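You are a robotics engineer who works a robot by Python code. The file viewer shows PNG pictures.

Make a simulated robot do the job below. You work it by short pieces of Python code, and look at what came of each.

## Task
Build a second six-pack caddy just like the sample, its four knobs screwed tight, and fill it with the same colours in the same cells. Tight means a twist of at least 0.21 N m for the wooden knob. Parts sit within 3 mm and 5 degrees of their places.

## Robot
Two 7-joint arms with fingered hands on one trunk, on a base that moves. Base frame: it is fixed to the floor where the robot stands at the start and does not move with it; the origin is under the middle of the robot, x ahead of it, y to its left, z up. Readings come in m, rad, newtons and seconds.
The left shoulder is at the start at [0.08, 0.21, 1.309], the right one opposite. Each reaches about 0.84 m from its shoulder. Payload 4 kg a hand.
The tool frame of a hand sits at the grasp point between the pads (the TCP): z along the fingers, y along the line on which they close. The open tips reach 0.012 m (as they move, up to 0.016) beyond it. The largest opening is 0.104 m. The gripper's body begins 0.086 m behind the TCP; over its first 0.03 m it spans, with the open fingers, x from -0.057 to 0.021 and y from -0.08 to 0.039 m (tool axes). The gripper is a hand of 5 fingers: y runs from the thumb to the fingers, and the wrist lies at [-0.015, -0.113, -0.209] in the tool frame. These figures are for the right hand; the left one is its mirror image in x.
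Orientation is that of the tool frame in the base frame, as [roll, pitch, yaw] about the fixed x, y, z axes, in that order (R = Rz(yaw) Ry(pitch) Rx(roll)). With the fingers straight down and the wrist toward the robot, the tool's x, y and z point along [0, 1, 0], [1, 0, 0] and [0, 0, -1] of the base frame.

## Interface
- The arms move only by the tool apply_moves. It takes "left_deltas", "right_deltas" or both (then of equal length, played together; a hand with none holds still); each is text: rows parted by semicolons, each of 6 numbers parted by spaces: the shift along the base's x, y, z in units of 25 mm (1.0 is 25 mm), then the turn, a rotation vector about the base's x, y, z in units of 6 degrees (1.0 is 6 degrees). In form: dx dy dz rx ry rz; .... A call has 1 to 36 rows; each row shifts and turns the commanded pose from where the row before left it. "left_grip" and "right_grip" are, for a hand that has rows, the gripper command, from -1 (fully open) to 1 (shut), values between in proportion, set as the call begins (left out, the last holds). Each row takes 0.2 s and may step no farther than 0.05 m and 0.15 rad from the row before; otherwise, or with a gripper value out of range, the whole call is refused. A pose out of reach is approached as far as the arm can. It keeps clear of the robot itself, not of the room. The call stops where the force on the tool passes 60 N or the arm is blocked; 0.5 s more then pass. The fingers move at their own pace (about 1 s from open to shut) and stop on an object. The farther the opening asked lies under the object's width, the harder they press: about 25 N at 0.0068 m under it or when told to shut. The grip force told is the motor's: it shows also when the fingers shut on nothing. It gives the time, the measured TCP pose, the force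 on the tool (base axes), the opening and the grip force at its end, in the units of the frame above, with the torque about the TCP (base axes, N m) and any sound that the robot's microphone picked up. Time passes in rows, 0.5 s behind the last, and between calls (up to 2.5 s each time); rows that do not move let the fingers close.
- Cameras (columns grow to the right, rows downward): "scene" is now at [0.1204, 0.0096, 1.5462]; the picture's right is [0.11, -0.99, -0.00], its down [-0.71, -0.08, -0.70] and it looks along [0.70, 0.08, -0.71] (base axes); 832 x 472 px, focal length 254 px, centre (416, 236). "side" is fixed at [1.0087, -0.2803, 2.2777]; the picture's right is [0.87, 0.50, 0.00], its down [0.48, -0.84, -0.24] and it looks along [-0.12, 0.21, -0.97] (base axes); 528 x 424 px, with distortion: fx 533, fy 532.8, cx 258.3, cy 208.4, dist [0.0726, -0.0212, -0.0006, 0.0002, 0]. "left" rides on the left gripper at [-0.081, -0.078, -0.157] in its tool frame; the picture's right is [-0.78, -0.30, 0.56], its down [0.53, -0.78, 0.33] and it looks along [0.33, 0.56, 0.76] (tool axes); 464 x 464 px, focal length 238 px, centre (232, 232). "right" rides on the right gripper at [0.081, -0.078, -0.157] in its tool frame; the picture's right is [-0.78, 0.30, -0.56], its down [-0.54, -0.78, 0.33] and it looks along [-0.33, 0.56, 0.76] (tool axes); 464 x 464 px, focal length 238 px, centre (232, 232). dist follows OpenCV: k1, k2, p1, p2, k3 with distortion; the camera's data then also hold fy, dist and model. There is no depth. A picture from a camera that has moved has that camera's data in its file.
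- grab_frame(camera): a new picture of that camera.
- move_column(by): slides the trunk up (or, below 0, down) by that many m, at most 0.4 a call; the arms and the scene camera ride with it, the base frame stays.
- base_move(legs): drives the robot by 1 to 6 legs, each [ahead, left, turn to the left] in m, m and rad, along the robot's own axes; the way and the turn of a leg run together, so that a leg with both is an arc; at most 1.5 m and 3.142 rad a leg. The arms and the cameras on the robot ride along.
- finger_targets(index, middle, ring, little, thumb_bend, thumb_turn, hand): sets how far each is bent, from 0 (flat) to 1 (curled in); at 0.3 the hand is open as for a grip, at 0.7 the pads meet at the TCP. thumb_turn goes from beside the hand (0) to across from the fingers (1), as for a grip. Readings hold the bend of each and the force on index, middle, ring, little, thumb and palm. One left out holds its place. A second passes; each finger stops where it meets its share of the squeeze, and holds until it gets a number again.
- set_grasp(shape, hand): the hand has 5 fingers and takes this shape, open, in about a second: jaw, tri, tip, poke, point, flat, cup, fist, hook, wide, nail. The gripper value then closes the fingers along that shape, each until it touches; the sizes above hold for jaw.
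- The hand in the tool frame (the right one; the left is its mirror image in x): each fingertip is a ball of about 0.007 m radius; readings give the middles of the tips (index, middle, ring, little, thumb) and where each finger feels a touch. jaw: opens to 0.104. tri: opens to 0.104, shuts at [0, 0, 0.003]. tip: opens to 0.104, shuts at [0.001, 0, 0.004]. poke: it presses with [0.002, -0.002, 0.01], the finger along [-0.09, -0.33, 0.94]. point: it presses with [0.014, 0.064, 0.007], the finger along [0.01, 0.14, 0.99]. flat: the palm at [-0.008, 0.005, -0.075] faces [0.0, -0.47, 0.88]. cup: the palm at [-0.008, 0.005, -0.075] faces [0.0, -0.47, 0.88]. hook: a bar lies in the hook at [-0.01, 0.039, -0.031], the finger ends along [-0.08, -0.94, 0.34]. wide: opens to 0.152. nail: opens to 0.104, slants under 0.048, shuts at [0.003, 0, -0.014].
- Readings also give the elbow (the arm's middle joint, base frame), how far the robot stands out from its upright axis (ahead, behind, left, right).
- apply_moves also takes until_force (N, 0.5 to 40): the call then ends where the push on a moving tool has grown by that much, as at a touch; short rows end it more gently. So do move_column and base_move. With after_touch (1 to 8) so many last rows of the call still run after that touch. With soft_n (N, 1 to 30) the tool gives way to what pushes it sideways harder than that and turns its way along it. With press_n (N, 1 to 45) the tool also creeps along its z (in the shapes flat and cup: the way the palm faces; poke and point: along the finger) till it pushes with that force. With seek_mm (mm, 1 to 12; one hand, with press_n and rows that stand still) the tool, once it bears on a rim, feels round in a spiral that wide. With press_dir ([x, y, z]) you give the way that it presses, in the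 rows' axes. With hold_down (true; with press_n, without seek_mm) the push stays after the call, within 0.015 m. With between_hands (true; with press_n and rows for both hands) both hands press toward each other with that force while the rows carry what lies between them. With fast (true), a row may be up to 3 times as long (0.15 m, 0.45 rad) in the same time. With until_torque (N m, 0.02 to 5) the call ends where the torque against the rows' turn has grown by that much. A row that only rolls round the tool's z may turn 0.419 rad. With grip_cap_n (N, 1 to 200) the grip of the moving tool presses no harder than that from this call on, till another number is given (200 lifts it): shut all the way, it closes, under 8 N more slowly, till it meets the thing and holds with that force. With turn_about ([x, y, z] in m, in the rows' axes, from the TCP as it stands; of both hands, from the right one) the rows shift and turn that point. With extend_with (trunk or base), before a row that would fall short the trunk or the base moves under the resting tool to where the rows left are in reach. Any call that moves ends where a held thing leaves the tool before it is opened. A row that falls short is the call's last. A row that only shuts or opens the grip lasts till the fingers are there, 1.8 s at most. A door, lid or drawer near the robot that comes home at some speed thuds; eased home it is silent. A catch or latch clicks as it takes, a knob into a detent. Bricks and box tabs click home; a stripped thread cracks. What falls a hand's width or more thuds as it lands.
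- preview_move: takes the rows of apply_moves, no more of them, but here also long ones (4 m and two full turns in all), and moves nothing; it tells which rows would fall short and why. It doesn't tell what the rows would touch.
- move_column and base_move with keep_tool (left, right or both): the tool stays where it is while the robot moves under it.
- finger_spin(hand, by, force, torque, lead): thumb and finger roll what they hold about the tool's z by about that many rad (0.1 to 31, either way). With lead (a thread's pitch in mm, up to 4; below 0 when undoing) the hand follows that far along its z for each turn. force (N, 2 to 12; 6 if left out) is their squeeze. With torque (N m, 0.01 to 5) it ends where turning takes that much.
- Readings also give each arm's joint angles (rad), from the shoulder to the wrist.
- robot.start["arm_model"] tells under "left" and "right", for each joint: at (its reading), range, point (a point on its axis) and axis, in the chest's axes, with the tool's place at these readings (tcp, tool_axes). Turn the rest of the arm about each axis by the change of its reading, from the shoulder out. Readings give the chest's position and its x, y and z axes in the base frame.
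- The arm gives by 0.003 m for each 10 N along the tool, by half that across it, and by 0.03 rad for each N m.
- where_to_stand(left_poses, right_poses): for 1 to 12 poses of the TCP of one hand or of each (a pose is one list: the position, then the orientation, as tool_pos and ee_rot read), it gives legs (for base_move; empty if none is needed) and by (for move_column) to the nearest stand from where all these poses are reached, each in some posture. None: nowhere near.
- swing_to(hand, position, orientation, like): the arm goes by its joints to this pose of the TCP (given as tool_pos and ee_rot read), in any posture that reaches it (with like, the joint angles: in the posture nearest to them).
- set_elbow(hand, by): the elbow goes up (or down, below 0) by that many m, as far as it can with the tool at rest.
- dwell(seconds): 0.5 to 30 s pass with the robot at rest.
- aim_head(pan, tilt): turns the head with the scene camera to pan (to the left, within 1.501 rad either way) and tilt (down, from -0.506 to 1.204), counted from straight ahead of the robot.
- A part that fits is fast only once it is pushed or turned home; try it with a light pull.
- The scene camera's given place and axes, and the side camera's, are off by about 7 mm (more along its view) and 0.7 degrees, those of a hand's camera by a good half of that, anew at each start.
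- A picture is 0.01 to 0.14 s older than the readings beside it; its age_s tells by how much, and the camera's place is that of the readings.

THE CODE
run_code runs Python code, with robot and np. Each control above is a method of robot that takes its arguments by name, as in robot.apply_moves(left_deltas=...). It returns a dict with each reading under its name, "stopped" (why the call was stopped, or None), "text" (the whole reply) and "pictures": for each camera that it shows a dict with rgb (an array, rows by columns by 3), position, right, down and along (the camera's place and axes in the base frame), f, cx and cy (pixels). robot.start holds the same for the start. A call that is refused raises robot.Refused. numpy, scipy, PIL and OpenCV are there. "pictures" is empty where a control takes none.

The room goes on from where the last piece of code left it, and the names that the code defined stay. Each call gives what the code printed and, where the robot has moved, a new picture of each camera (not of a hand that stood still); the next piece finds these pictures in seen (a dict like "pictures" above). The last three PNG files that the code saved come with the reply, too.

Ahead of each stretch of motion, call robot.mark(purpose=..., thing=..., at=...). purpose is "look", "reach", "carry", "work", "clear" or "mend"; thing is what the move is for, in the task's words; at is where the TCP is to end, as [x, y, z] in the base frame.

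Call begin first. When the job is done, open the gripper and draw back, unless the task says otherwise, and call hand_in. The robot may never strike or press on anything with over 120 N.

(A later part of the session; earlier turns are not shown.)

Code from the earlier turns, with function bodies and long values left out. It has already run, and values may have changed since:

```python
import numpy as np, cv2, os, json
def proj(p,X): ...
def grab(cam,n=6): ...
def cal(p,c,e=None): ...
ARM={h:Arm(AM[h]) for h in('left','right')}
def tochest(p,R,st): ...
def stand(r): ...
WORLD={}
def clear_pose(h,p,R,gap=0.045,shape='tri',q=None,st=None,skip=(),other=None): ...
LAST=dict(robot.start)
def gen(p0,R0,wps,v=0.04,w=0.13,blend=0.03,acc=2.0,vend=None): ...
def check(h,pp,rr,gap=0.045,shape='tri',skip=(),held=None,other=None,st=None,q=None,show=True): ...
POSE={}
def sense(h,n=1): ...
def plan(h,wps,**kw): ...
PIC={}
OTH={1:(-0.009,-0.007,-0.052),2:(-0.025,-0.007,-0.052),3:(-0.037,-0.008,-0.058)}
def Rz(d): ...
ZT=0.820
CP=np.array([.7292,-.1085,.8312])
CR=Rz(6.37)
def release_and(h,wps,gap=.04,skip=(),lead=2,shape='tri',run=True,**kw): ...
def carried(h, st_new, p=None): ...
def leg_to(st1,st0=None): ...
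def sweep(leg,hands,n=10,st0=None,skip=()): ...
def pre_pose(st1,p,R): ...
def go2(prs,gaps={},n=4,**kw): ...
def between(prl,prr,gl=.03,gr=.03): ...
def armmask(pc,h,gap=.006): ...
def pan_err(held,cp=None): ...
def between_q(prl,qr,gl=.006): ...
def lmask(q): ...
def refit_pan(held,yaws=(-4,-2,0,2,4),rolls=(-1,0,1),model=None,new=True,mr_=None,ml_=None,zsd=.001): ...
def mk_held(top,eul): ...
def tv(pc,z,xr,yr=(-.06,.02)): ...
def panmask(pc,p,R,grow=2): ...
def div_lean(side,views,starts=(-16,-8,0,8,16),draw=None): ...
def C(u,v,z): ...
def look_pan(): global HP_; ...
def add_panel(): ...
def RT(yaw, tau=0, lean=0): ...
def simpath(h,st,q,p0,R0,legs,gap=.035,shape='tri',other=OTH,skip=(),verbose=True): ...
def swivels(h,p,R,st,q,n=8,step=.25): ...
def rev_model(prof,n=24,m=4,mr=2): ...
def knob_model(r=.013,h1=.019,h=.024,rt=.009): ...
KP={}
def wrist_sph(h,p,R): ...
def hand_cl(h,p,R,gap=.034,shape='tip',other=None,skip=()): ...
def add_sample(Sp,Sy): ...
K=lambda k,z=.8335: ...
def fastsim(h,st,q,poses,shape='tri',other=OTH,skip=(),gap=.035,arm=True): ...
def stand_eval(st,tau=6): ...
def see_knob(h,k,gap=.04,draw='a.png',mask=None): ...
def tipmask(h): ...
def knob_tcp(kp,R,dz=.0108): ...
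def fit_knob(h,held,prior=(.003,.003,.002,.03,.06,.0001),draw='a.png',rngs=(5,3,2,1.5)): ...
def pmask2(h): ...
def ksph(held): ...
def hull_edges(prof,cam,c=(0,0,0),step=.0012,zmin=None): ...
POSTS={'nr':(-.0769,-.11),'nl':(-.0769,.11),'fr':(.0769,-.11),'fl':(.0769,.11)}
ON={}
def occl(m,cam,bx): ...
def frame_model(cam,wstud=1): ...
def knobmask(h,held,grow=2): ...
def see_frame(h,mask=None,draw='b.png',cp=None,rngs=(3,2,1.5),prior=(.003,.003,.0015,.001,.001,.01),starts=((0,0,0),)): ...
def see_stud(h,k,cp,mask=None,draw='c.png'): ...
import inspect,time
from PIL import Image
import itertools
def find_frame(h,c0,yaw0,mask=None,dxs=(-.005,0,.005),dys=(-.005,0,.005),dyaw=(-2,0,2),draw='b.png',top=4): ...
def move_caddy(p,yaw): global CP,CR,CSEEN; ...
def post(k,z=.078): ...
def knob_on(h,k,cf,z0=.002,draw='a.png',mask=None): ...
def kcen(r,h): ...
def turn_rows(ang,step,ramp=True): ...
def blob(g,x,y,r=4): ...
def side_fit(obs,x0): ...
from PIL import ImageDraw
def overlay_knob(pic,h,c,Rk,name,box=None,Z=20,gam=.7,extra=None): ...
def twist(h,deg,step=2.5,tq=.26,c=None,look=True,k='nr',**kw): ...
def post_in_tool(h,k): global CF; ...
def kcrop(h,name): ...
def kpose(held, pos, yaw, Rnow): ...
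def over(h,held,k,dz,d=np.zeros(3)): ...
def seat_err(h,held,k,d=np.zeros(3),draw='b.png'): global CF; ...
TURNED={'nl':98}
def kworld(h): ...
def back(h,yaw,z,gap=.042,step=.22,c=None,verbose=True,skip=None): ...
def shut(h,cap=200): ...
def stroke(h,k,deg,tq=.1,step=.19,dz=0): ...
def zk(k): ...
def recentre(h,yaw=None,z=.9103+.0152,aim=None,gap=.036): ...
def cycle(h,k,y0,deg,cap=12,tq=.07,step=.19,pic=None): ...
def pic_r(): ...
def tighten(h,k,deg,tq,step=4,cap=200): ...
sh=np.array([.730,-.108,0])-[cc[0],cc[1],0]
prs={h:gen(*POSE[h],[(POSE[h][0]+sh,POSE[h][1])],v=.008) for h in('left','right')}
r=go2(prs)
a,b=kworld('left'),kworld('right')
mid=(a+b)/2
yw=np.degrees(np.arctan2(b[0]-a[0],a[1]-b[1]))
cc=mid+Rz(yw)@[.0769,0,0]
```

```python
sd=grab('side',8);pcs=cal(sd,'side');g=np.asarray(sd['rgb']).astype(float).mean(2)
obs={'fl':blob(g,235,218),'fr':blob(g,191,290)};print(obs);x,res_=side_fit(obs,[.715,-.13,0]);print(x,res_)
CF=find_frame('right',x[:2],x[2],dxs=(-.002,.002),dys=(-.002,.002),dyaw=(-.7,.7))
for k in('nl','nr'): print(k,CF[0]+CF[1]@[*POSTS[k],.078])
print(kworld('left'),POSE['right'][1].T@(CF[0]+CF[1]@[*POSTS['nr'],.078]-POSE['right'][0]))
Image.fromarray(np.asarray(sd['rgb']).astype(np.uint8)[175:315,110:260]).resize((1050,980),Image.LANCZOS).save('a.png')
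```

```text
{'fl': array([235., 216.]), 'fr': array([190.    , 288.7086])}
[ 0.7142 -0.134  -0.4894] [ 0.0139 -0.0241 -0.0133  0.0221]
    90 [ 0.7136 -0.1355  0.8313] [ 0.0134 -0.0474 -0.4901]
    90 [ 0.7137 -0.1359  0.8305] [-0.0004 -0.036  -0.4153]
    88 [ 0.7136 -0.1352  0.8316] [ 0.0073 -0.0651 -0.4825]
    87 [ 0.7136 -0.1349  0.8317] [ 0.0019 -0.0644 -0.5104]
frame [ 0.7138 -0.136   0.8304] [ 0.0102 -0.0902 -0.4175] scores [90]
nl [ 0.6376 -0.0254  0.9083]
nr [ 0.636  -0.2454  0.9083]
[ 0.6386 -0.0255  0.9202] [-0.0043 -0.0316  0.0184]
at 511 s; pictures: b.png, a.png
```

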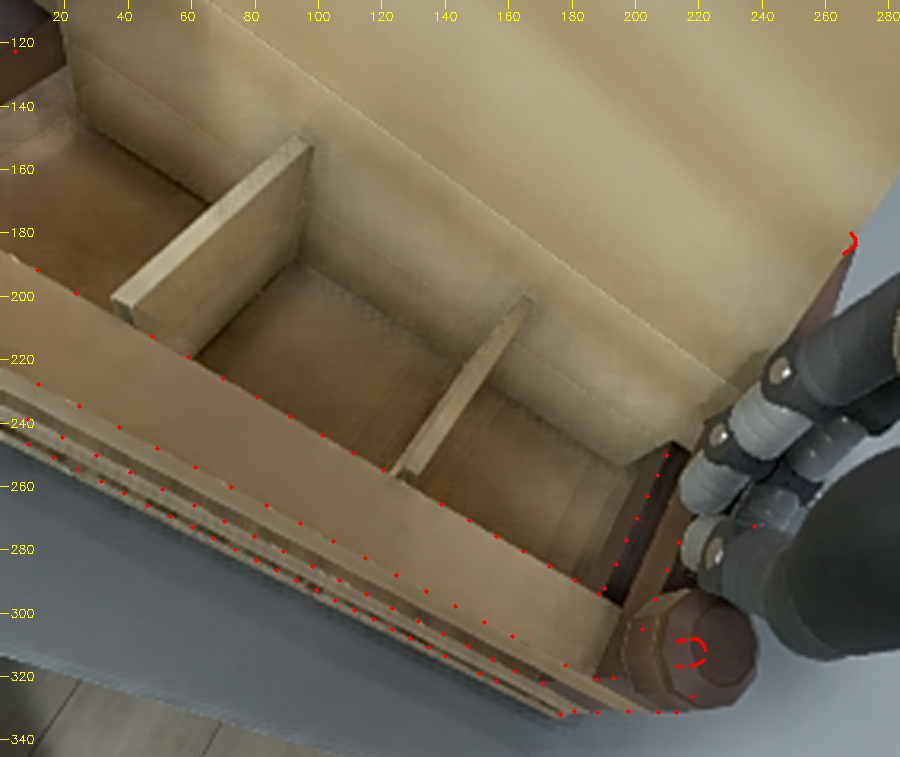

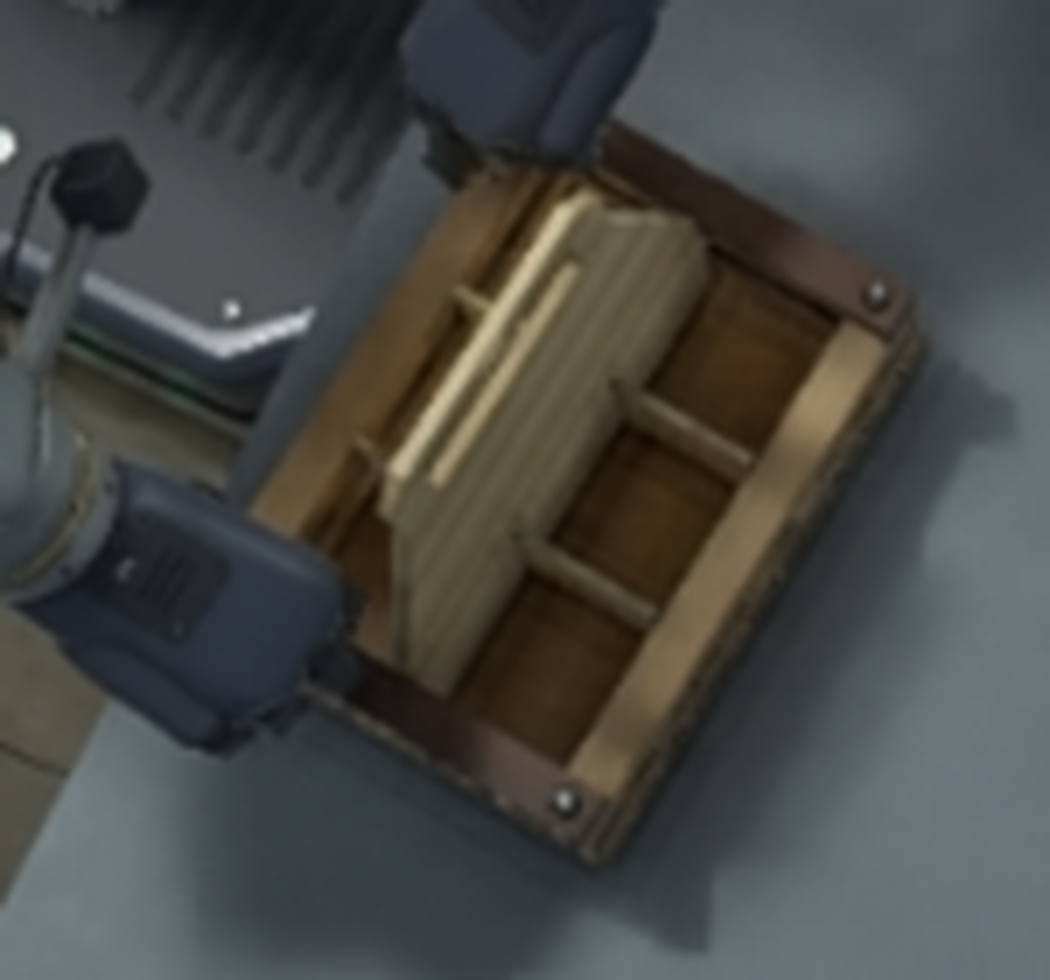

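```python
move_caddy((.7142,-.1348),-.47);CSEEN=(CP.copy(),CR.copy())
def set_knobs():
    for k in ON: WORLD['K'+k]=('rev',list(post(k)),np.array([[.013,0],[.013,.019],[.0085,.024],[0,.024]]))
ON['nr']=1;ON['nl']=1;set_knobs()
print(hand_cl('right',*POSE['right'],0.,'tri',OTH,())[:5])
print({k:(np.round(v[1],4) if v[0]=='rev' else v[1:]) for k,v in WORLD.items() if k[0] in 'WTOK' or k in('wall','snack','rack')})
print(WORLD['W1'])
```

```text
[(-0.0, 'Knr', 'th'), (0.001, 'pan1', 'f0'), (0.001, 'pan2', 'f0'), (0.005, 'sl6', 'f0'), (0.008, 'pan3', 'f0')]
{'W1': array([ 1.0277, -0.0467,  0.8215]), 'W2': array([0.9838, 0.3914, 0.8215]), 'T1': array([ 1.0235, -0.1634,  0.8215]), 'T2': array([ 1.0627, -0.267 ,  0.8215]), 'O1': array([0.6415, 0.2294, 0.8215]), 'O2': array([0.8046, 0.2063, 0.8215]), 'wall': ([1.668, 0.219, 1.5], 0.103, array([0.5, 3. , 1.5])), 'snack': ([0.9, 0.87, 1.0], 0.1, array([0.25, 0.17, 0.17])), 'rack': (array([1.01 , 0.111, 0.835]), np.float64(0.09948376736367678), array([0.09 , 0.09 , 0.013])), 'K3': array([ 1.1034, -0.0559,  0.82  ]), 'K4': array([ 1.1034, -0.1308,  0.82  ]), 'Knr': array([ 0.6364, -0.2442,  0.9103]), 'Knl': array([ 0.6382, -0.0242,  0.9103])}
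('rev', [np.float64(1.027661429414027), np.float64(-0.04669760115215448), 0.8215], array([[0.03  , 0.    ],
       [0.03  , 0.112 ],
       [0.0145, 0.15  ],
       [0.0145, 0.184 ],
       [0.    , 0.184 ]]))
at 511 s; pictures: none, as the robot has not moved
```

```python
sk=('Pnr','Pnl','Pfr','Pfl','sl6','sl7','K3','K4')
def yaw_range(h,st,p,y0,sgn,q,lim=200):
    q=ARM[h].ik(*tochest(p,RT(y0),st),q,None,n=80)[0];y=y0
    while abs(y-y0)<lim:
        q2,e,_=ARM[h].ik(*tochest(p,RT(y+sgn*5),st),q,None,n=20);m=np.minimum(q2-ARM[h].rng[:,0],ARM[h].rng[:,1]-q2);m[3]=min(m[3],q2[3]-.2)
        if e>.001 or m.min()<.08: break
        q=q2;y+=sgn*5
    return y
qr=np.array(LAST['right_joint angles']);ql=np.array(LAST['left_joint angles'])
t0=time.time()
for x,y,hd,z in itertools.product((.46,.50),(-.08,-.02),(-.1,.07),(1.28,1.34,1.40,1.46)):
    st=[x,y,hd,z]
    pr_=post('fr',.094);pl_=post('fl',.094)
    k4=np.array([1.1034,-.1308,.835]);k3=np.array([1.1034,-.0559,.835])
    a=fastsim('right',st,qr,[(pr_,RT(50)),(k4+[-.05,0,.21],RT(90)),(k4,RT(97))],skip=sk,arm=False)
    b=fastsim('left',st,ql,[(pl_,RT(-60)),(k3+[-.05,0,.21],RT(-80)),(k3,RT(-80))],skip=sk,arm=False)
    print(st,'R max',yaw_range('right',st,pr_,50,1,qr),'L min',yaw_range('left',st,pl_,-50,-1,ql),'K4',a[:2],'K3',b[:2])
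print(time.time()-t0)
```

```text
[0.46, -0.08, -0.1, 1.28] R max 75 L min -90 K4 (0.452, -0.15) K3 (0.0, -0.02)
[0.46, -0.08, -0.1, 1.34] R max 90 L min -110 K4 (0.539, -0.15) K3 (0.104, -0.15)
[0.46, -0.08, -0.1, 1.4] R max 115 L min -125 K4 (0.626, -0.15) K3 (0.41, -0.15)
[0.46, -0.08, -0.1, 1.46] R max 155 L min -160 K4 (0.636, -0.15) K3 (0.335, -0.15)
[0.46, -0.08, 0.07, 1.28] R max 65 L min -95 K4 (0.305, -0.15) K3 (0.313, -0.15)
[0.46, -0.08, 0.07, 1.34] R max 85 L min -110 K4 (0.402, -0.15) K3 (0.372, -0.15)
[0.46, -0.08, 0.07, 1.4] R max 105 L min -130 K4 (0.529, -0.15) K3 (0.22, -0.15)
[0.46, -0.08, 0.07, 1.46] R max 135 L min -180 K4 (0.6, -0.15) K3 (0.52, -0.15)
[0.46, -0.02, -0.1, 1.28] R max 60 L min -105 K4 (0.446, -0.15) K3 (0.072, -0.15)
[0.46, -0.02, -0.1, 1.34] R max 75 L min -120 K4 (0.529, -0.15) K3 (0.326, -0.15)
[0.46, -0.02, -0.1, 1.4] R max 100 L min -140 K4 (0.456, -0.15) K3 (0.232, -0.15)
[0.46, -0.02, -0.1, 1.46] R max 135 L min -190 K4 (0.684, -0.15) K3 (0.544, -0.15)
[0.46, -0.02, 0.07, 1.28] R max 55 L min -105 K4 (0.3, -0.15) K3 (0.357, -0.15)
[0.46, -0.02, 0.07, 1.34] R max 70 L min -125 K4 (0.414, -0.15) K3 (0.377, -0.15)
[0.46, -0.02, 0.07, 1.4] R max 90 L min -150 K4 (0.524, -0.15) K3 (0.442, -0.15)
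[0.46, -0.02, 0.07, 1.46] R max 120 L min -205 K4 (0.574, -0.15) K3 (0.643, -0.15)
[0.5, -0.08, -0.1, 1.28] R max 70 L min -95 K4 (0.289, -0.15) K3 (0.0, 0.04)
[0.5, -0.08, -0.1, 1.34] R max 90 L min -115 K4 (0.396, -0.15) K3 (0.0, 0.13)
[0.5, -0.08, -0.1, 1.4] R max 110 L min -130 K4 (0.513, -0.15) K3 (0.056, -0.15)
[0.5, -0.08, -0.1, 1.46] R max 140 L min -155 K4 (0.587, -0.15) K3 (0.349, -0.15)
[0.5, -0.08, 0.07, 1.28] R max 65 L min -95 K4 (0.0, 0.02) K3 (0.0, 0.03)
[0.5, -0.08, 0.07, 1.34] R max 85 L min -110 K4 (0.105, -0.15) K3 (0.074, -0.15)
[0.5, -0.08, 0.07, 1.4] R max 105 L min -130 K4 (0.349, -0.15) K3 (0.401, -0.15)
[0.5, -0.08, 0.07, 1.46] R max 135 L min -165 K4 (0.536, -0.15) K3 (0.418, -0.15)
[0.5, -0.02, -0.1, 1.28] R max 55 L min -105 K4 (0.277, -0.15) K3 (0.0, 0.16)
[0.5, -0.02, -0.1, 1.34] R max 75 L min -125 K4 (0.388, -0.15) K3 (0.0, -0.04)
[0.5, -0.02, -0.1, 1.4] R max 95 L min -140 K4 (0.382, -0.15) K3 (0.321, -0.15)
[0.5, -0.02, -0.1, 1.46] R max 125 L min -175 K4 (0.545, -0.15) K3 (0.475, -0.15)
[0.5, -0.02, 0.07, 1.28] R max 50 L min -105 K4 (0.017, 0.02) K3 (0.057, -0.15)
[0.5, -0.02, 0.07, 1.34] R max 70 L min -125 K4 (0.103, -0.15) K3 (0.321, -0.15)
[0.5, -0.02, 0.07, 1.4] R max 90 L min -145 K4 (0.29, -0.15) K3 (0.451, -0.15)
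[0.5, -0.02, 0.07, 1.46] R max 115 L min -200 K4 (0.525, -0.15) K3 (0.521, -0.15)
6.134865045547485
at 511 s; pictures: none, as the robot has not moved
```

```python
sd=grab('side',8);pcs=cal(sd,'side');im=np.asarray(sd['rgb']).astype(float)
I=Image.fromarray(np.clip(255*(im/255)**.6,0,255).astype(np.uint8)[0:330,0:300]).resize((1200,1320),Image.LANCZOS);D=ImageDraw.Draw(I)
bx,by,bh=LAST['robot x, y, heading']
for z,col in ((.3,'red'),(.82,'yellow'),(1.1,'cyan'),(1.4,'magenta')):
    P_=np.array([[bx,by,z]])+np.array([[a,0,0] for a in (-.1,-.05,0,.05,.1,.15)])@Rz(np.degrees(bh)).T
    for j,(x,y) in enumerate(proj(pcs,P_)): X,Y=(x+.5)*4,(y+.5)*4;rr_=6 if j==2 else 3;D.ellipse([X-rr_,Y-rr_,X+rr_,Y+rr_],fill=col)
I.save('a.png');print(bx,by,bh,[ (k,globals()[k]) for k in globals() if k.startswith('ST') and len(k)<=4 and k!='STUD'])
print(robot.start['text'][:200]);print([k for k in robot.start.keys()])
print(robot.start['stands out'] if 'stands out' in robot.start else '')
```

```text
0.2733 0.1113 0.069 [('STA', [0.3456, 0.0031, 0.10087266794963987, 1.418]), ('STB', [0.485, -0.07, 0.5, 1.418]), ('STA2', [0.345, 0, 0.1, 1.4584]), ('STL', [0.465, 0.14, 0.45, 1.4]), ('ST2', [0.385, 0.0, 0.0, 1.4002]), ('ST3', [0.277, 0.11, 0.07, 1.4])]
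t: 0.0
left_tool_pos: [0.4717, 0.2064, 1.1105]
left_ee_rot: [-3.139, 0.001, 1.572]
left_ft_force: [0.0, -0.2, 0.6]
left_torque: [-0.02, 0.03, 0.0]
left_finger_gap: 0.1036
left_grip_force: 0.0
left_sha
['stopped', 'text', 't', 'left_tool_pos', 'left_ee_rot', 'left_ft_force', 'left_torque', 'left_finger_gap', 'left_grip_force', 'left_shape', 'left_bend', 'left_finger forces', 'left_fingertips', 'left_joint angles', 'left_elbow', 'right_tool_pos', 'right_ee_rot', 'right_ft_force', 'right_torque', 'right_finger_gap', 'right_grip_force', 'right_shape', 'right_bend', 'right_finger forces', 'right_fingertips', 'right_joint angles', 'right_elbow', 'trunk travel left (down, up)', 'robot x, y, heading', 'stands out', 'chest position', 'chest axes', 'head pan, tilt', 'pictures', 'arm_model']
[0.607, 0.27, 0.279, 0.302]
at 511 s; pictures: a.png
```

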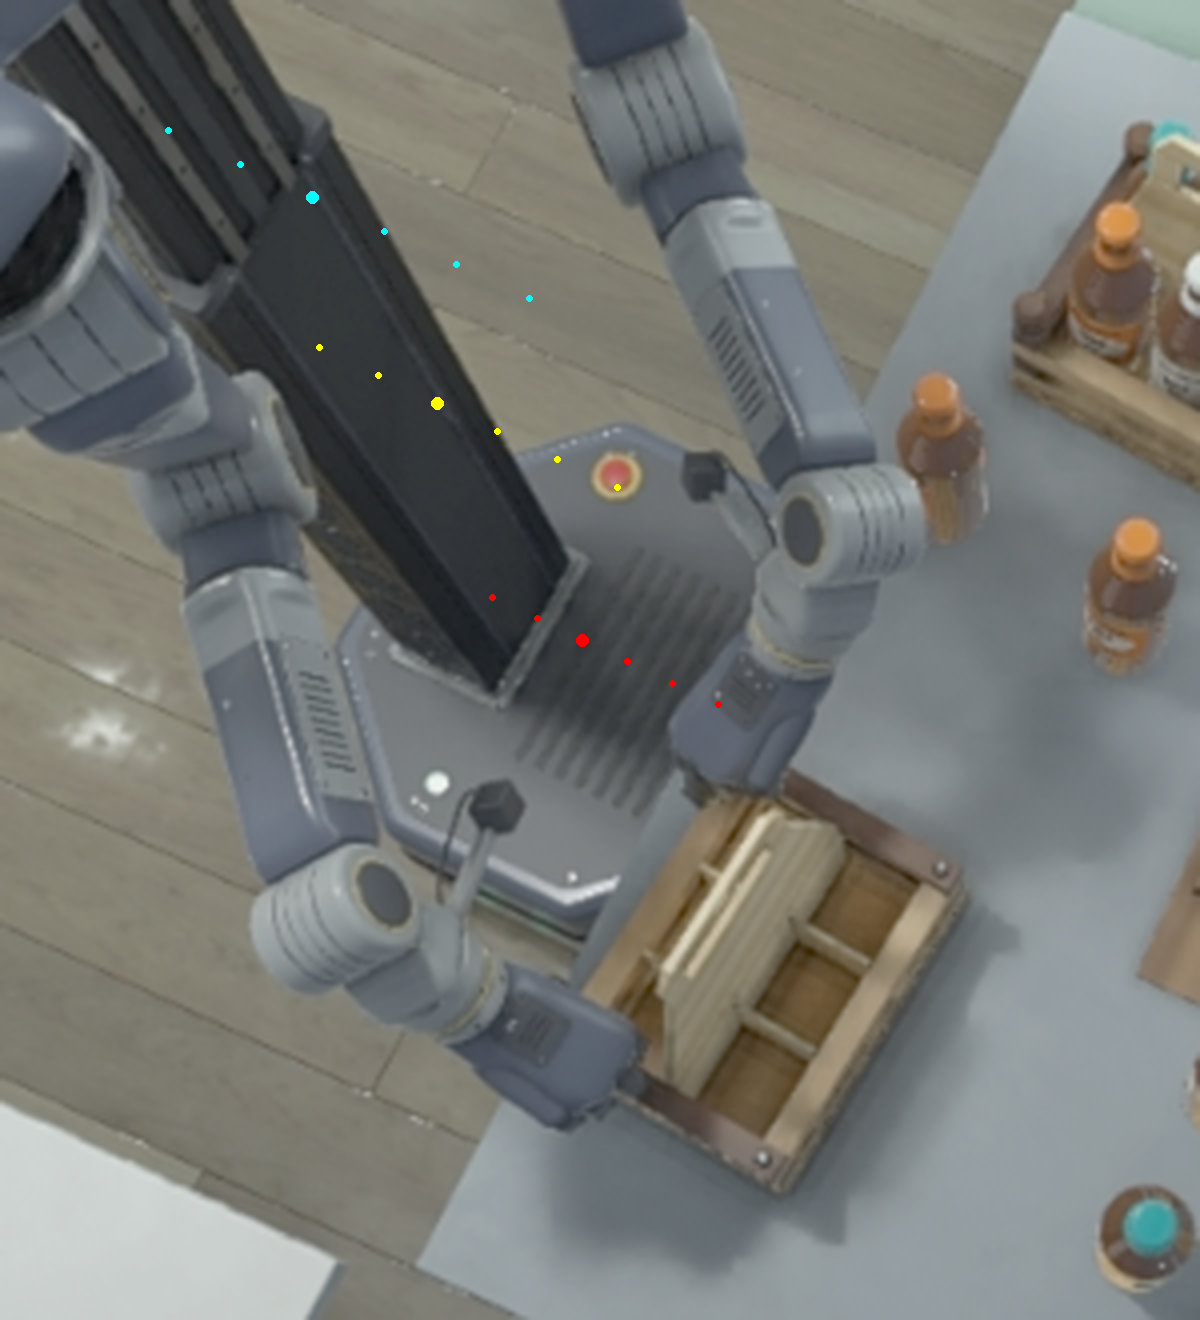

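```python
def evalp(h,st,p,R,q0,gap=.038,skip=(),shape='tri'):
    q,e,_=ARM[h].ik(*tochest(p,R,st),q0,None,n=60);m=np.minimum(q-ARM[h].rng[:,0],ARM[h].rng[:,1]-q);m[3]=min(m[3],q[3]-.2)
    cl=clear_pose(h,p,R,gap,shape,q,st,skip,OTH);return round(float(e),3),round(float(m.min()),2),cl[:3],q
def ktcp(k,R): return np.array([KP[k][0],KP[k][1],ZT+.0118])-R@[0,0,.0038]
for h,k,ys in(('right','K4',range(80,121,5)),('left','K3',range(-105,-54,5))):
    res=[]
    for y,tau,lean in itertools.product(ys,(-8,-4,0,4,8),(-10,-5,0,5,10)):
        R=RT(y,tau,lean);tp=ktcp(k,R);c=min(hand_cl(h,tp+[0,0,dz],R,.038,'tri',OTH,(k,))[0] for dz in(0,.02,.05,.09,.14));res.append((c,y,tau,lean))
    res.sort(key=lambda x:-x[0][0]+.0002*(abs(x[2])+abs(x[3])))
    for x in res[:10]: print(h,x)
```

```text
right ((0.018, 'T2', 'camarm'), 95, 0, 0)
right ((0.017, 'T1', 'cam'), 90, -4, 0)
right ((0.016, 'T2', 'cam'), 95, -4, 0)
right ((0.017, 'K3', 'f1'), 105, 8, -5)
right ((0.016, 'K3', 'f1'), 105, 4, -5)
right ((0.015, 'K3', 'f1'), 100, 0, -5)
right ((0.015, 'K3', 'f1'), 105, 0, -5)
right ((0.016, 'K3', 'f1'), 100, 8, -5)
right ((0.015, 'wall', 'wrist'), 90, -8, 0)
right ((0.015, 'K3', 'f1'), 100, 4, -5)
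left ((0.021, 'K4', 'f0'), -75, 4, 0)
left ((0.022, 'W1', 'th'), -75, 4, 5)
left ((0.023, 'W1', 'th'), -75, 4, 10)
left ((0.02, 'W1', 'th'), -85, 0, 0)
left ((0.021, 'W1', 'th'), -85, 0, 5)
left ((0.022, 'W1', 'th'), -85, 0, 10)
left ((0.021, 'wall', 'wrist'), -80, 4, 10)
left ((0.02, 'W1', 'th'), -70, 4, 5)
left ((0.018, 'W1', 'th'), -80, 0, 0)
left ((0.021, 'wall', 'palm'), -65, 8, 10)
at 511 s; pictures: none, as the robot has not moved
```

```python
q0r=np.array([1.0,.4,0,.8,.4,-1.2,-1.8]);q0l=np.array([-1.0,.4,0,.8,-.4,-1.2,-.9])
out=[]
for x,y,hd,z in itertools.product((.51,.535),(-.085,-.05),(0,.07,.14,.21),(1.24,1.28,1.32)):
    st=[x,y,hd,z];R4=RT(95);R3=RT(-80)
    a=evalp('right',st,ktcp('K4',R4),R4,qr,skip=('K4',));a2=evalp('right',st,ktcp('K4',R4)+[0,0,.20],R4,a[3],skip=('K4',))
    b=evalp('left',st,ktcp('K3',R3),R3,ql,skip=('K3',));b2=evalp('left',st,ktcp('K3',R3)+[0,0,.20],R3,b[3],skip=('K3',))
    sh_=[x,y,hd,1.46]
    if a[0]<.002 and b[0]<.002:
        print(st,'R',a[1],a[2][0],'up',a2[:2],'| L',b[1],b[2][0],'up',b2[:2],'|',yaw_range('right',sh_,post('fr',.094),50,1,qr),yaw_range('left',sh_,post('fl',.094),-50,-1,ql))
```

```text
[0.51, -0.085, 0, 1.24] R 0.22 (0.003, 'T2', 'fore') up (0.0, 0.19) | L 0.48 (0.018, 'W1', 'th') up (0.0, 0.18) | 135 -155
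[0.51, -0.085, 0, 1.28] R -0.0 (0.01, 'T2', 'fore') up (0.0, 0.25) | L 0.34 (0.018, 'W1', 'th') up (0.0, 0.25) | 135 -155
[0.51, -0.085, 0.07, 1.24] R 0.37 (-0.001, 'T2', 'fore') up (0.0, 0.13) | L 0.35 (0.018, 'W1', 'th') up (0.0, 0.24) | 135 -160
[0.51, -0.085, 0.07, 1.28] R 0.21 (0.006, 'T2', 'fore') up (0.0, 0.2) | L 0.18 (0.018, 'W1', 'th') up (0.0, 0.3) | 135 -160
[0.51, -0.085, 0.07, 1.32] R -0.09 (0.014, 'T2', 'wrist') up (0.0, 0.27) | L -0.14 (0.018, 'W1', 'th') up (0.0, 0.38) | 135 -160
[0.51, -0.085, 0.14, 1.24] R 0.47 (-0.006, 'T2', 'fore') up (0.0, 0.08) | L 0.19 (0.018, 'W1', 'th') up (0.0, 0.29) | 135 -165
[0.51, -0.085, 0.14, 1.28] R 0.35 (0.004, 'T2', 'fore') up (0.0, 0.14) | L -0.06 (0.018, 'W1', 'th') up (0.0, 0.36) | 135 -165
[0.51, -0.085, 0.21, 1.24] R 0.42 (-0.009, 'T2', 'fore') up (0.0, 0.03) | L -0.06 (0.018, 'W1', 'th') up (0.0, 0.36) | 135 -170
[0.51, -0.05, 0, 1.24] R 0.25 (0.003, 'T2', 'fore') up (0.0, 0.13) | L 0.44 (0.018, 'W1', 'th') up (0.0, 0.24) | 125 -170
[0.51, -0.05, 0, 1.28] R 0.04 (0.01, 'T2', 'fore') up (0.0, 0.2) | L 0.29 (0.018, 'W1', 'th') up (0.0, 0.31) | 125 -170
[0.51, -0.05, 0.07, 1.24] R 0.39 (-0.001, 'T2', 'fore') up (0.0, 0.08) | L 0.3 (0.018, 'W1', 'th') up (0.0, 0.29) | 125 -175
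[0.51, -0.05, 0.07, 1.28] R 0.23 (0.007, 'T2', 'fore') up (0.0, 0.14) | L 0.11 (0.018, 'W1', 'th') up (0.0, 0.36) | 125 -175
[0.51, -0.05, 0.14, 1.24] R 0.42 (-0.005, 'T2', 'fore') up (0.0, 0.03) | L 0.11 (0.018, 'W1', 'th') up (0.0, 0.35) | 125 -180
[0.535, -0.085, 0, 1.24] R 0.46 (-0.005, 'T2', 'fore') up (0.0, 0.13) | L 0.54 (0.018, 'W1', 'th') up (0.0, 0.12) | 135 -160
[0.535, -0.085, 0, 1.28] R 0.31 (0.004, 'T2', 'fore') up (0.0, 0.19) | L 0.54 (0.018, 'W1', 'th') up (0.0, 0.19) | 135 -160
[0.535, -0.085, 0, 1.32] R 0.09 (0.012, 'T2', 'fore') up (0.0, 0.26) | L 0.38 (0.018, 'W1', 'th') up (0.0, 0.27) | 135 -160
[0.535, -0.085, 0.07, 1.24] R 0.46 (-0.008, 'T2', 'fore') up (0.0, 0.08) | L 0.55 (0.018, 'W1', 'th') up (0.0, 0.17) | 135 -160
[0.535, -0.085, 0.07, 1.28] R 0.44 (0.002, 'T2', 'fore') up (0.0, 0.14) | L 0.42 (0.018, 'W1', 'th') up (0.0, 0.24) | 135 -160
[0.535, -0.085, 0.07, 1.32] R 0.26 (0.009, 'T2', 'fore') up (0.0, 0.21) | L 0.24 (0.018, 'W1', 'th') up (0.0, 0.31) | 135 -160
[0.535, -0.085, 0.14, 1.24] R 0.42 (-0.012, 'T2', 'fore') up (0.0, 0.03) | L 0.43 (0.018, 'W1', 'th') up (0.0, 0.22) | 135 -160
[0.535, -0.085, 0.14, 1.28] R 0.52 (-0.001, 'T2', 'fore') up (0.0, 0.09) | L 0.28 (0.018, 'W1', 'th') up (0.0, 0.29) | 135 -160
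[0.535, -0.085, 0.14, 1.32] R 0.39 (0.006, 'T2', 'fore') up (0.0, 0.17) | L 0.05 (0.018, 'W1', 'th') up (0.0, 0.36) | 135 -160
[0.535, -0.085, 0.21, 1.24] R 0.38 (-0.014, 'T2', 'fore') up (0.001, 0.02) | L 0.29 (0.018, 'W1', 'th') up (0.0, 0.27) | 140 -165
[0.535, -0.085, 0.21, 1.28] R 0.47 (-0.004, 'T2', 'fore') up (0.0, 0.04) | L 0.1 (0.018, 'W1', 'th') up (0.0, 0.34) | 140 -165
[0.535, -0.05, 0, 1.24] R 0.46 (-0.004, 'T2', 'fore') up (0.0, 0.07) | L 0.6 (0.018, 'W1', 'th') up (0.0, 0.17) | 125 -170
[0.535, -0.05, 0, 1.28] R 0.33 (0.005, 'T2', 'fore') up (0.0, 0.14) | L 0.5 (0.018, 'W1', 'th') up (0.0, 0.25) | 125 -170
[0.535, -0.05, 0, 1.32] R 0.12 (0.012, 'T2', 'fore') up (0.0, 0.21) | L 0.33 (0.018, 'W1', 'th') up (0.0, 0.32) | 125 -170
[0.535, -0.05, 0.07, 1.24] R 0.41 (-0.008, 'T2', 'fore') up (0.0, 0.02) | L 0.51 (0.018, 'W1', 'th') up (0.0, 0.22) | 125 -170
[0.535, -0.05, 0.07, 1.28] R 0.46 (0.003, 'T2', 'fore') up (0.0, 0.09) | L 0.37 (0.018, 'W1', 'th') up (0.0, 0.29) | 125 -170
[0.535, -0.05, 0.07, 1.32] R 0.28 (0.009, 'T2', 'fore') up (0.0, 0.16) | L 0.17 (0.018, 'W1', 'th') up (0.0, 0.37) | 125 -170
[0.535, -0.05, 0.14, 1.24] R 0.37 (-0.01, 'T2', 'fore') up (0.001, 0.02) | L 0.38 (0.018, 'W1', 'th') up (0.0, 0.27) | 125 -175
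[0.535, -0.05, 0.14, 1.28] R 0.47 (0.0, 'T2', 'fore') up (0.0, 0.04) | L 0.22 (0.018, 'W1', 'th') up (0.0, 0.34) | 125 -175
[0.535, -0.05, 0.14, 1.32] R 0.41 (0.007, 'T2', 'fore') up (0.0, 0.11) | L -0.07 (0.018, 'W1', 'th') up (0.0, 0.42) | 125 -175
[0.535, -0.05, 0.21, 1.24] R 0.32 (-0.012, 'T2', 'fore') up (0.001, 0.02) | L 0.22 (0.018, 'W1', 'th') up (0.0, 0.33) | 125 -180
[0.535, -0.05, 0.21, 1.28] R 0.42 (-0.002, 'T2', 'fore') up (0.001, 0.02) | L 0.0 (0.018, 'W1', 'th') up (0.0, 0.4) | 125 -180
at 511 s; pictures: none, as the robot has not moved
```

```python
res=[]
for st in ([.53,-.08,.05,1.32],[.53,-.08,.05,1.35],[.51,-.08,.05,1.32],[.51,-.08,.05,1.30]):
    q=evalp('right',st,ktcp('K4',RT(95)),RT(95),qr)[3]
    for y,tau,lean in itertools.product((95,100,105,110,115),(0,4,8,12),(0,-5,-10,-14)):
        R=RT(y,tau,lean);tp=ktcp('K4',R);a=evalp('right',st,tp,R,q,skip=('K4','K3'))
        if a[0]>.001 or a[1]<.1: continue
        c=min([a[2][0]]+[hand_cl('right',tp+[0,0,dz],R,.038,'tri',OTH,('K4','K3'))[0] for dz in(.02,.05,.09,.14)]);res.append((c,st,y,tau,lean,a[1],a[2]))
res.sort(key=lambda x:-x[0][0]+.0002*(abs(x[3])+abs(x[4])))
for x in res[:16]: print(x)
```

```text
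((0.02, 'T2', 'cam'), [0.53, -0.08, 0.05, 1.32], 105, 4, -5, 0.2, [(0.02, 'T2', 'cam'), (0.024, 'T1', 'th'), (0.027, 'W1', 'f0')])
((0.018, 'T1', 'cam'), [0.53, -0.08, 0.05, 1.32], 100, 4, -5, 0.29, [(0.018, 'T1', 'cam'), (0.019, 'T2', 'fore'), (0.029, 'W1', 'f0')])
((0.018, 'T1', 'cam'), [0.53, -0.08, 0.05, 1.35], 100, 4, -5, 0.1, [(0.018, 'T1', 'cam'), (0.02, 'T2', 'wrist'), (0.029, 'W1', 'f0')])
((0.018, 'T1', 'cam'), [0.51, -0.08, 0.05, 1.3], 100, 4, -5, 0.18, [(0.018, 'T1', 'cam'), (0.02, 'T2', 'fore'), (0.029, 'W1', 'f0')])
((0.019, 'T1', 'th'), [0.53, -0.08, 0.05, 1.32], 110, 8, -10, 0.34, [(0.019, 'T1', 'th'), (0.022, 'W1', 'f0'), (0.027, 'T2', 'cam')])
((0.019, 'T1', 'th'), [0.53, -0.08, 0.05, 1.35], 110, 8, -10, 0.18, [(0.019, 'T1', 'th'), (0.022, 'W1', 'f0'), (0.027, 'T2', 'cam')])
((0.019, 'T1', 'th'), [0.51, -0.08, 0.05, 1.32], 110, 8, -10, 0.14, [(0.019, 'T1', 'th'), (0.022, 'W1', 'f0'), (0.027, 'T2', 'cam')])
((0.019, 'T1', 'th'), [0.51, -0.08, 0.05, 1.3], 110, 8, -10, 0.25, [(0.019, 'T1', 'th'), (0.022, 'W1', 'f0'), (0.027, 'T2', 'cam')])
((0.016, 'T1', 'cam'), [0.53, -0.08, 0.05, 1.32], 100, 0, -5, 0.12, [(0.016, 'T1', 'cam'), (0.026, 'T2', 'cam'), (0.031, 'W1', 'f0')])
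((0.017, 'T1', 'cam'), [0.53, -0.08, 0.05, 1.32], 110, 4, -10, 0.2, [(0.017, 'T1', 'cam'), (0.023, 'W1', 'f0'), (0.025, 'T2', 'cam')])
((0.018, 'T1', 'cam'), [0.53, -0.08, 0.05, 1.32], 115, 8, -14, 0.34, [(0.018, 'T1', 'cam'), (0.019, 'W1', 'f0'), (0.028, 'T2', 'cam')])
((0.018, 'T1', 'cam'), [0.53, -0.08, 0.05, 1.35], 115, 8, -14, 0.18, [(0.018, 'T1', 'cam'), (0.019, 'W1', 'f0'), (0.028, 'T2', 'cam')])
((0.018, 'T1', 'cam'), [0.51, -0.08, 0.05, 1.32], 115, 8, -14, 0.13, [(0.018, 'T1', 'cam'), (0.019, 'W1', 'f0'), (0.028, 'T2', 'cam')])
((0.018, 'T1', 'cam'), [0.51, -0.08, 0.05, 1.3], 115, 8, -14, 0.24, [(0.018, 'T1', 'cam'), (0.019, 'W1', 'f0'), (0.028, 'T2', 'cam')])
((0.016, 'T2', 'wrist'), [0.53, -0.08, 0.05, 1.32], 105, 8, -5, 0.35, [(0.016, 'T2', 'wrist'), (0.018, 'T1', 'th'), (0.025, 'W1', 'f0')])
((0.016, 'T2', 'wrist'), [0.51, -0.08, 0.05, 1.3], 105, 8, -5, 0.25, [(0.016, 'T2', 'wrist'), (0.018, 'T1', 'th'), (0.025, 'W1', 'f0')])
at 511 s; pictures: none, as the robot has not moved
```

```python
ST4=[.53,-.08,.05,1.325];st=stand(LAST);ST4h=[.53,-.08,.05,st[3]];dzc=st[3]-ST4[3]
RK4=RT(104,5,-6);RK3=RT(-78,2,0)
L0=pre_pose(ST4h,ktcp('K3',RK3)+[-.005,0,.20+dzc],RK3);R0=pre_pose(ST4h,np.array([1.04,-.25,1.065+dzc]),RT(80,5,-6));print(L0[0],R0[0])
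for h in('left','right'): sense(h)
p,R=POSE['right'];pl,Rl=POSE['left']
wr=[(p+[-.002,-.007,.014],R,.008),(p+[-.004,-.03,.05],R,.025),(np.array([.67,-.275,1.05]),RT(0)),(np.array([.70,-.25,1.125]),RT(15,5,-6)),(R0[0],R0[1])]
prr=plan('right',wr,v=.04,w=.14,blend=.02)
check('right',*prr,gap=.0,other=OTH,skip=())
print([hand_cl('right',prr[0][i],prr[1][i].as_matrix(),0.,'tri',OTH,())[0] for i in range(8)])
wl=[(pl+[0,0,.035],Rl,.015),(np.array([.66,.02,1.01]),RT(-80)),(np.array([.76,.10,1.09]),RT(-70)),(L0[0],L0[1])]
prl,cl=release_and('left',wl,gap=.038,v=.04,w=.14,blend=.025)
between(prl,prr)
```

```text
[0.8463 0.1447 1.1102] [ 0.7913 -0.0505  1.1396]
rows 18 ikerr 0.005 marg 0.02 q_end [ 0.31  0.72 -0.18  1.51  0.73 -1.99 -1.15] [(0.001, 'Knr', 'th', 1), (0.002, 'pan2', 'f0', 1), (0.003, 'pan1', 'f0', 1), (0.008, 'sl6', 'f0', 1)]
[(-0.0, 'Knr', 'th'), (0.001, 'Knr', 'th'), (0.003, 'Knr', 'th'), (0.009, 'Knr', 'th'), (0.027, 'Knr', 'th'), (0.045, 'pan3', 'f0'), (0.055, 'pan5', 'f0'), (0.052, 'pan5', 'f0')]
rows 13 ikerr 0.000 marg 0.31 q_end [-0.29  0.93  0.2   0.97  0.47 -1.69 -1.14] [(0.004, 'Knl', 'th', 1), (0.014, 'Pnl', 'th', 1), (0.014, 'sl7', 'th', 1), (0.023, 'pan3', 'palm', 1)]
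between arms 0.095
at 511 s; pictures: none, as the robot has not moved
```

```python
R0=pre_pose(ST4h,np.array([1.055,-.26,1.055+dzc]),RT(70,5,-3));print(R0[0])
wr=[(p+[-.002,-.007,.014],R,.008),(p+[-.004,-.03,.05],R,.025),(np.array([.68,-.28,1.05]),RT(0)),(np.array([.73,-.25,1.122]),RT(15,5,-3)),(R0[0],R0[1])]
prr=plan('right',wr,v=.04,w=.14,blend=.02)
_,qr1=check('right',*prr,gap=.0,other=OTH,skip=('Knr','pan1','pan2','sl6'))
_,ql1=check('left',*prl,gap=.038,other=OTH,skip=('Knl',))
between(prl,prr)
leg=leg_to(ST4h);print(leg)
sweep(leg,{'left':(L0[0],L0[1],ql1,.038,'tri',None),'right':(R0[0],R0[1],qr1,.038,'tri',None)})
for h,P0,q in(('left',L0,ql1),('right',R0,qr1)):
    pw,Rw=carried(h,ST4,P0);print(h,pw,clear_pose(h,pw,Rw,.038,'tri',q,ST4,(),OTH)[:3])
pw,Rw=carried('left',ST4,L0)
simpath('left',ST4,ql1,pw,Rw,[('down',[(ktcp('K3',RK3),RK3)]),('up',[(ktcp('K3',RK3)+[0,0,.21],RK3)]),('fl',[(np.array([.92,.02,1.05]),RT(-60)),(post('fl',.135),RT(-50))])],gap=.038,skip=('K3',))
pw,Rw=carried('right',ST4,R0)
_=simpath('right',ST4,qr1,pw,Rw,[('over',[(ktcp('K4',RK4)+[0,0,.20],RK4)]),('down',[(ktcp('K4',RK4),RK4)])],gap=.038,skip=('K3','K4'))
```

```text
[ 0.8064 -0.0602  1.1296]
rows 17 ikerr 0.000 marg 0.10 q_end [ 0.27  0.68 -0.07  1.51  0.65 -1.9  -1.1 ] [(0.009, 'pan3', 'f0', 1), (0.012, 'Pnr', 'th', 1), (0.017, 'pan4', 'f0', 1), (0.019, 'pan0', 'f0', 1)]
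rows 15 ikerr 0.000 marg 0.31 q_end [-0.29  0.93  0.2   0.97  0.47 -1.69 -1.14] [(0.01, 'sl7', 'th', 1), (0.014, 'Pnl', 'th', 1), (0.022, 'pan3', 'palm', 1), (0.022, 'sl4', 'f1', 1)]
between arms 0.101
[0.24005331186409773, -0.20481501204335037, -0.017851979664330428]
sweep {'left': (0.032, 'wall', 'palm', np.float64(1.0)), 'right': (0.025, 'pan5', 'elbow', np.float64(0.6))} ends [ 0.53 -0.08  0.05  1.4 ]
left [ 1.0985 -0.0559  1.0356] [(0.032, 'wall', 'palm'), (0.052, 'W1', 'th'), (0.092, 'T1', 'f0')]
right [ 1.055 -0.26   1.055] [(0.041, 'T2', 'f0'), (0.071, 'T1', 'f0'), (0.077, 'pan5', 'elbow')]
  down       err 0.000 marg [0.32, 4.0] path (0.02, 'K4', 'f0', 11) end [(0.02, 'K4', 'f0'), (0.021, 'W1', 'th')] q [-0.24  0.89  0.23  0.36  0.51 -1.15 -1.5 ] el [0.81 0.09 1.12]
  up         err 0.000 marg [0.31, 6.0] path (0.021, 'W1', 'th', 1) end [(0.027, 'wall', 'palm'), (0.062, 'W1', 'th')] q [-0.28  0.96  0.2   0.94  0.46 -1.7  -1.13] el [0.82 0.08 1.14]
  fl         err 0.000 marg [0.06, 6.0] path (0.029, 'O1', 'elbow', 12) end [(0.04, 'Pfl', 'f0'), (0.048, 'sl7', 'f0')] q [-0.59 -0.37  0.08  2.29  0.27 -1.33 -0.38] el [0.49 0.2  1.05]
  over       err 0.000 marg [0.11, 6.0] path (0.036, 'T2', 'th', 3) end [(0.041, 'wall', 'wrist'), (0.066, 'W1', 'f0')] q [ 0.02  0.96 -0.23  0.96  0.76 -1.8  -1.47] el [ 0.85 -0.28  1.14]
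  down       err 0.000 marg [0.22, 6.0] path (0.021, 'T1', 'cam', 11) end [(0.021, 'T1', 'cam'), (0.024, 'T2', 'fore')] q [-0.02  0.86 -0.23  0.45  0.75 -1.31 -1.82] el [ 0.83 -0.27  1.12]
at 511 s; pictures: none, as the robot has not moved
```

```python
L0=pre_pose(ST4h,ktcp('K3',RK3)+[-.035,0.005,.215+dzc],RK3)
wl=[(pl+[0,0,.035],Rl,.015),(np.array([.66,.02,1.01]),RT(-80)),(np.array([.75,.10,1.10]),RT(-70)),(L0[0],L0[1])]
prl,cl=release_and('left',wl,gap=.038,v=.04,w=.14,blend=.025);between(prl,prr)
robot.mark(purpose='clear',thing='wooden knob',at=[float(x) for x in L0[0]])
r=go2({'left':prl,'right':prr},gaps={'left':.038})
sd=grab('side',8);pcs=cal(sd,'side');g=np.asarray(sd['rgb']).astype(float).mean(2)
leg=leg_to(ST4h);print(leg)
sweep(leg,{h:(*POSE[h],np.array(LAST[h+'_joint angles']),.038,'tri',None) for h in('left','right')},n=20)
```

```text
rows 13 ikerr 0.000 marg 0.22 q_end [-0.31  0.86  0.2   1.16  0.48 -1.79 -1.08] [(0.004, 'Knl', 'th', 1), (0.014, 'Pnl', 'th', 1), (0.014, 'sl7', 'th', 1), (0.023, 'pan3', 'palm', 1)]
between arms 0.101
t 514.9 stop None left [0.8178 0.1498 1.1261] yaw -77.46 z [-0.0354 -0.0021 -0.9994] F [0.3, 0.0, -0.7] T [-0.01, 0.01, 0.04] gap 0.0382 gf 0.0
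  q [-0.311, 0.857, 0.204, 1.182, 0.476, -1.812, -1.082] elbow [0.5489, 0.2726, 1.1894] chest [0.2796, 0.1108, 1.3993] ff [0.1, 0.0, 0.0, 0.0, 0.0, 0.0] tips [[-0.0079, 0.026, 0.0042], [0.0081, 0.0261, 0.0037], [0.025, -0.0075, -0.0548], [0.0363, -0.0086, -0.062], [-0.0006, -0.0264, 0.0037]]
  cam-pose [0.8157 0.1488 1.1272] err mm [-0.5 -0.3  2. ] rot [ 0.0044 -0.0001 -0.0096]
t 514.9 stop None right [ 0.8067 -0.0597  1.1295] yaw 71.15 z [ 0.0639 -0.0759 -0.9951] F [0.0, -0.6, -0.2] T [0.0, 0.01, 0.0] gap 0.0 gf 24.8
  q [0.267, 0.672, -0.065, 1.532, 0.653, -1.913, -1.098] elbow [0.5381, -0.1275, 1.1532] chest [0.2796, 0.1108, 1.3993] ff [0.0, 0.1, 0.0, 0.1, 0.1, 0.1] tips [[0.0089, 0.0043, 0.0045], [-0.0094, 0.0016, 0.0019], [-0.025, -0.0046, -0.0646], [-0.0369, -0.0059, -0.0699], [0.0016, 0.0004, 0.0007]]
  cam-pose [ 0.807  -0.0582  1.1296] err mm [0.6 2.  0. ] rot [ 0.0017  0.0004 -0.    ]
[0.2387625982579166, -0.20510328854962098, -0.017552664222734604]
sweep {'left': (0.063, 'wall', 'palm', np.float64(1.0)), 'right': (0.023, 'pan5', 'elbow', np.float64(0.6))} ends [ 0.53  -0.08   0.05   1.399]
at 515 s; pictures: scene, right, left, side
```

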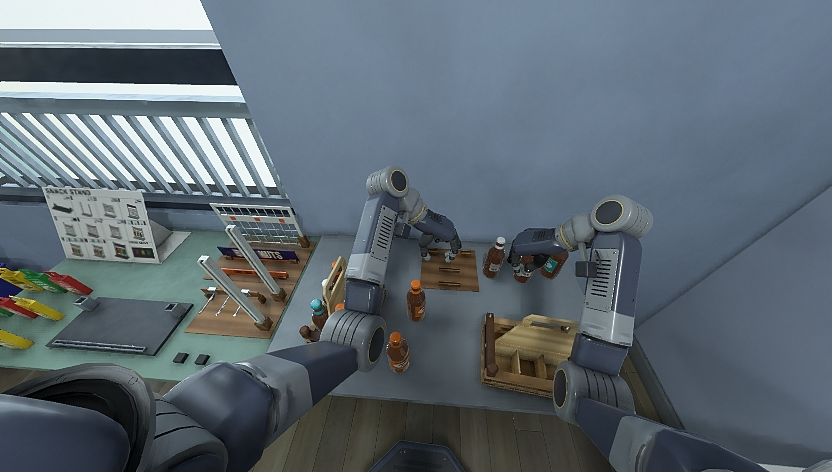

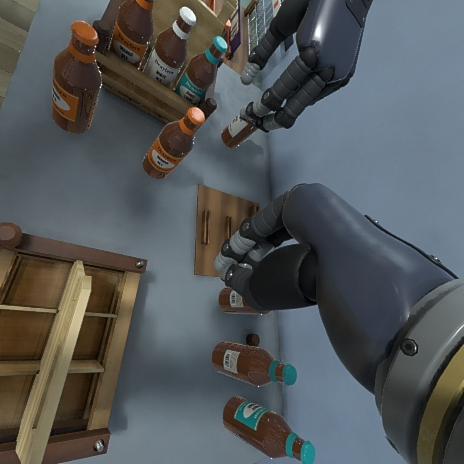

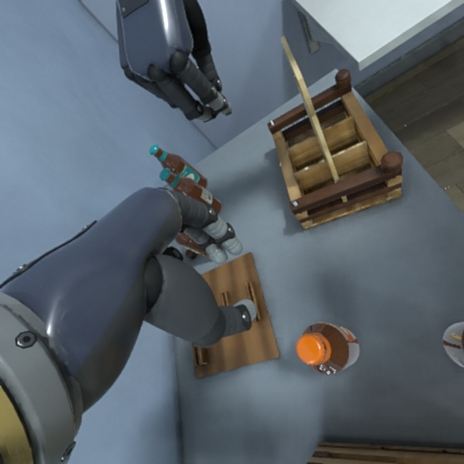

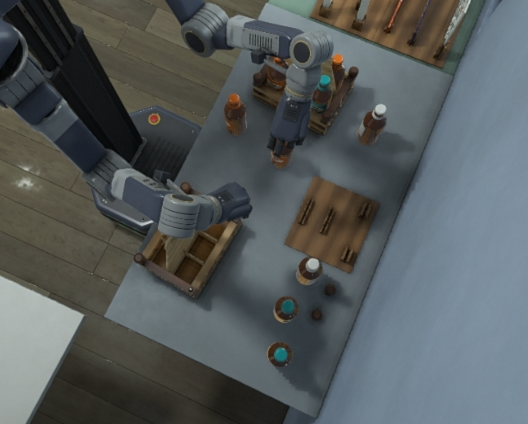

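```python
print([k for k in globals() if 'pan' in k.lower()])
for h in('left','right'): PIC[h]=sense(h,8)
CF=find_frame('right',CP,-.47,dxs=(0,),dys=(-.002,.002),dyaw=(-.5,.5),draw=None)
CFl=find_frame('left',CP,-.47,dxs=(0,),dys=(-.002,.002),dyaw=(-.5,.5),draw=None)
def show(h,pts,name,box,Z=5,pic=None):
    pic=pic or PIC[h];pc=cal(pic,h);x0,y0,x1,y1=box;I=Image.fromarray(np.asarray(pic['rgb']).astype(np.uint8)[y0:y1,x0:x1]).resize(((x1-x0)*Z,(y1-y0)*Z),Image.LANCZOS);D=ImageDraw.Draw(I)
    for P_,col in pts:
        for x,y in proj(pc,P_): X=(x-x0+.5)*Z;Y=(y-y0+.5)*Z;D.ellipse([X-1.5,Y-1.5,X+1.5,Y+1.5],fill=col)
    I.save(name)
def seg(a,b,n=20): return np.linspace(a,b,n)
def pan_outline(u): 
    V=[(.0985,0),(.0985,.095),(.0635,.2),(.0635,.25),(-.0635,.25),(-.0635,.2),(-.0985,.095),(-.0985,0)]
    return np.vstack([seg([u,*V[i]],[u,*V[i+1]]) for i in range(7)])
show('right',[(pan_outline(.003)@CF[1].T+CF[0],'red')],'a.png',(0,220,180,464),4)
show('left',[(pan_outline(.003)@CFl[1].T+CFl[0],'red')],'b.png',(255,25,415,240),5)
```

```text
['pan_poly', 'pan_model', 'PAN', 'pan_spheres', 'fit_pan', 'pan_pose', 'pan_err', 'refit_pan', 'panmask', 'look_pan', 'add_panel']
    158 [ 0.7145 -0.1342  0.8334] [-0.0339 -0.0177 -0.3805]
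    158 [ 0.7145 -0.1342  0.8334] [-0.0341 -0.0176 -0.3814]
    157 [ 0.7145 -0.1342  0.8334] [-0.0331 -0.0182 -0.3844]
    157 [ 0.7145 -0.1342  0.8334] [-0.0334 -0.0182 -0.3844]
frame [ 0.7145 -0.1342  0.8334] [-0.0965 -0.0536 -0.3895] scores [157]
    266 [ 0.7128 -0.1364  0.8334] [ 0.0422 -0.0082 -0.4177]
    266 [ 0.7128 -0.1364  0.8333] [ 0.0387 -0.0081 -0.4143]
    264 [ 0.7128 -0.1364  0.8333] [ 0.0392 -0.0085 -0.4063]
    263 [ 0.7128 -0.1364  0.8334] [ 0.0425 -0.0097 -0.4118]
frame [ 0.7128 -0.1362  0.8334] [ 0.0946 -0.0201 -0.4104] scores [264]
at 515 s; pictures: a.png, b.png
```

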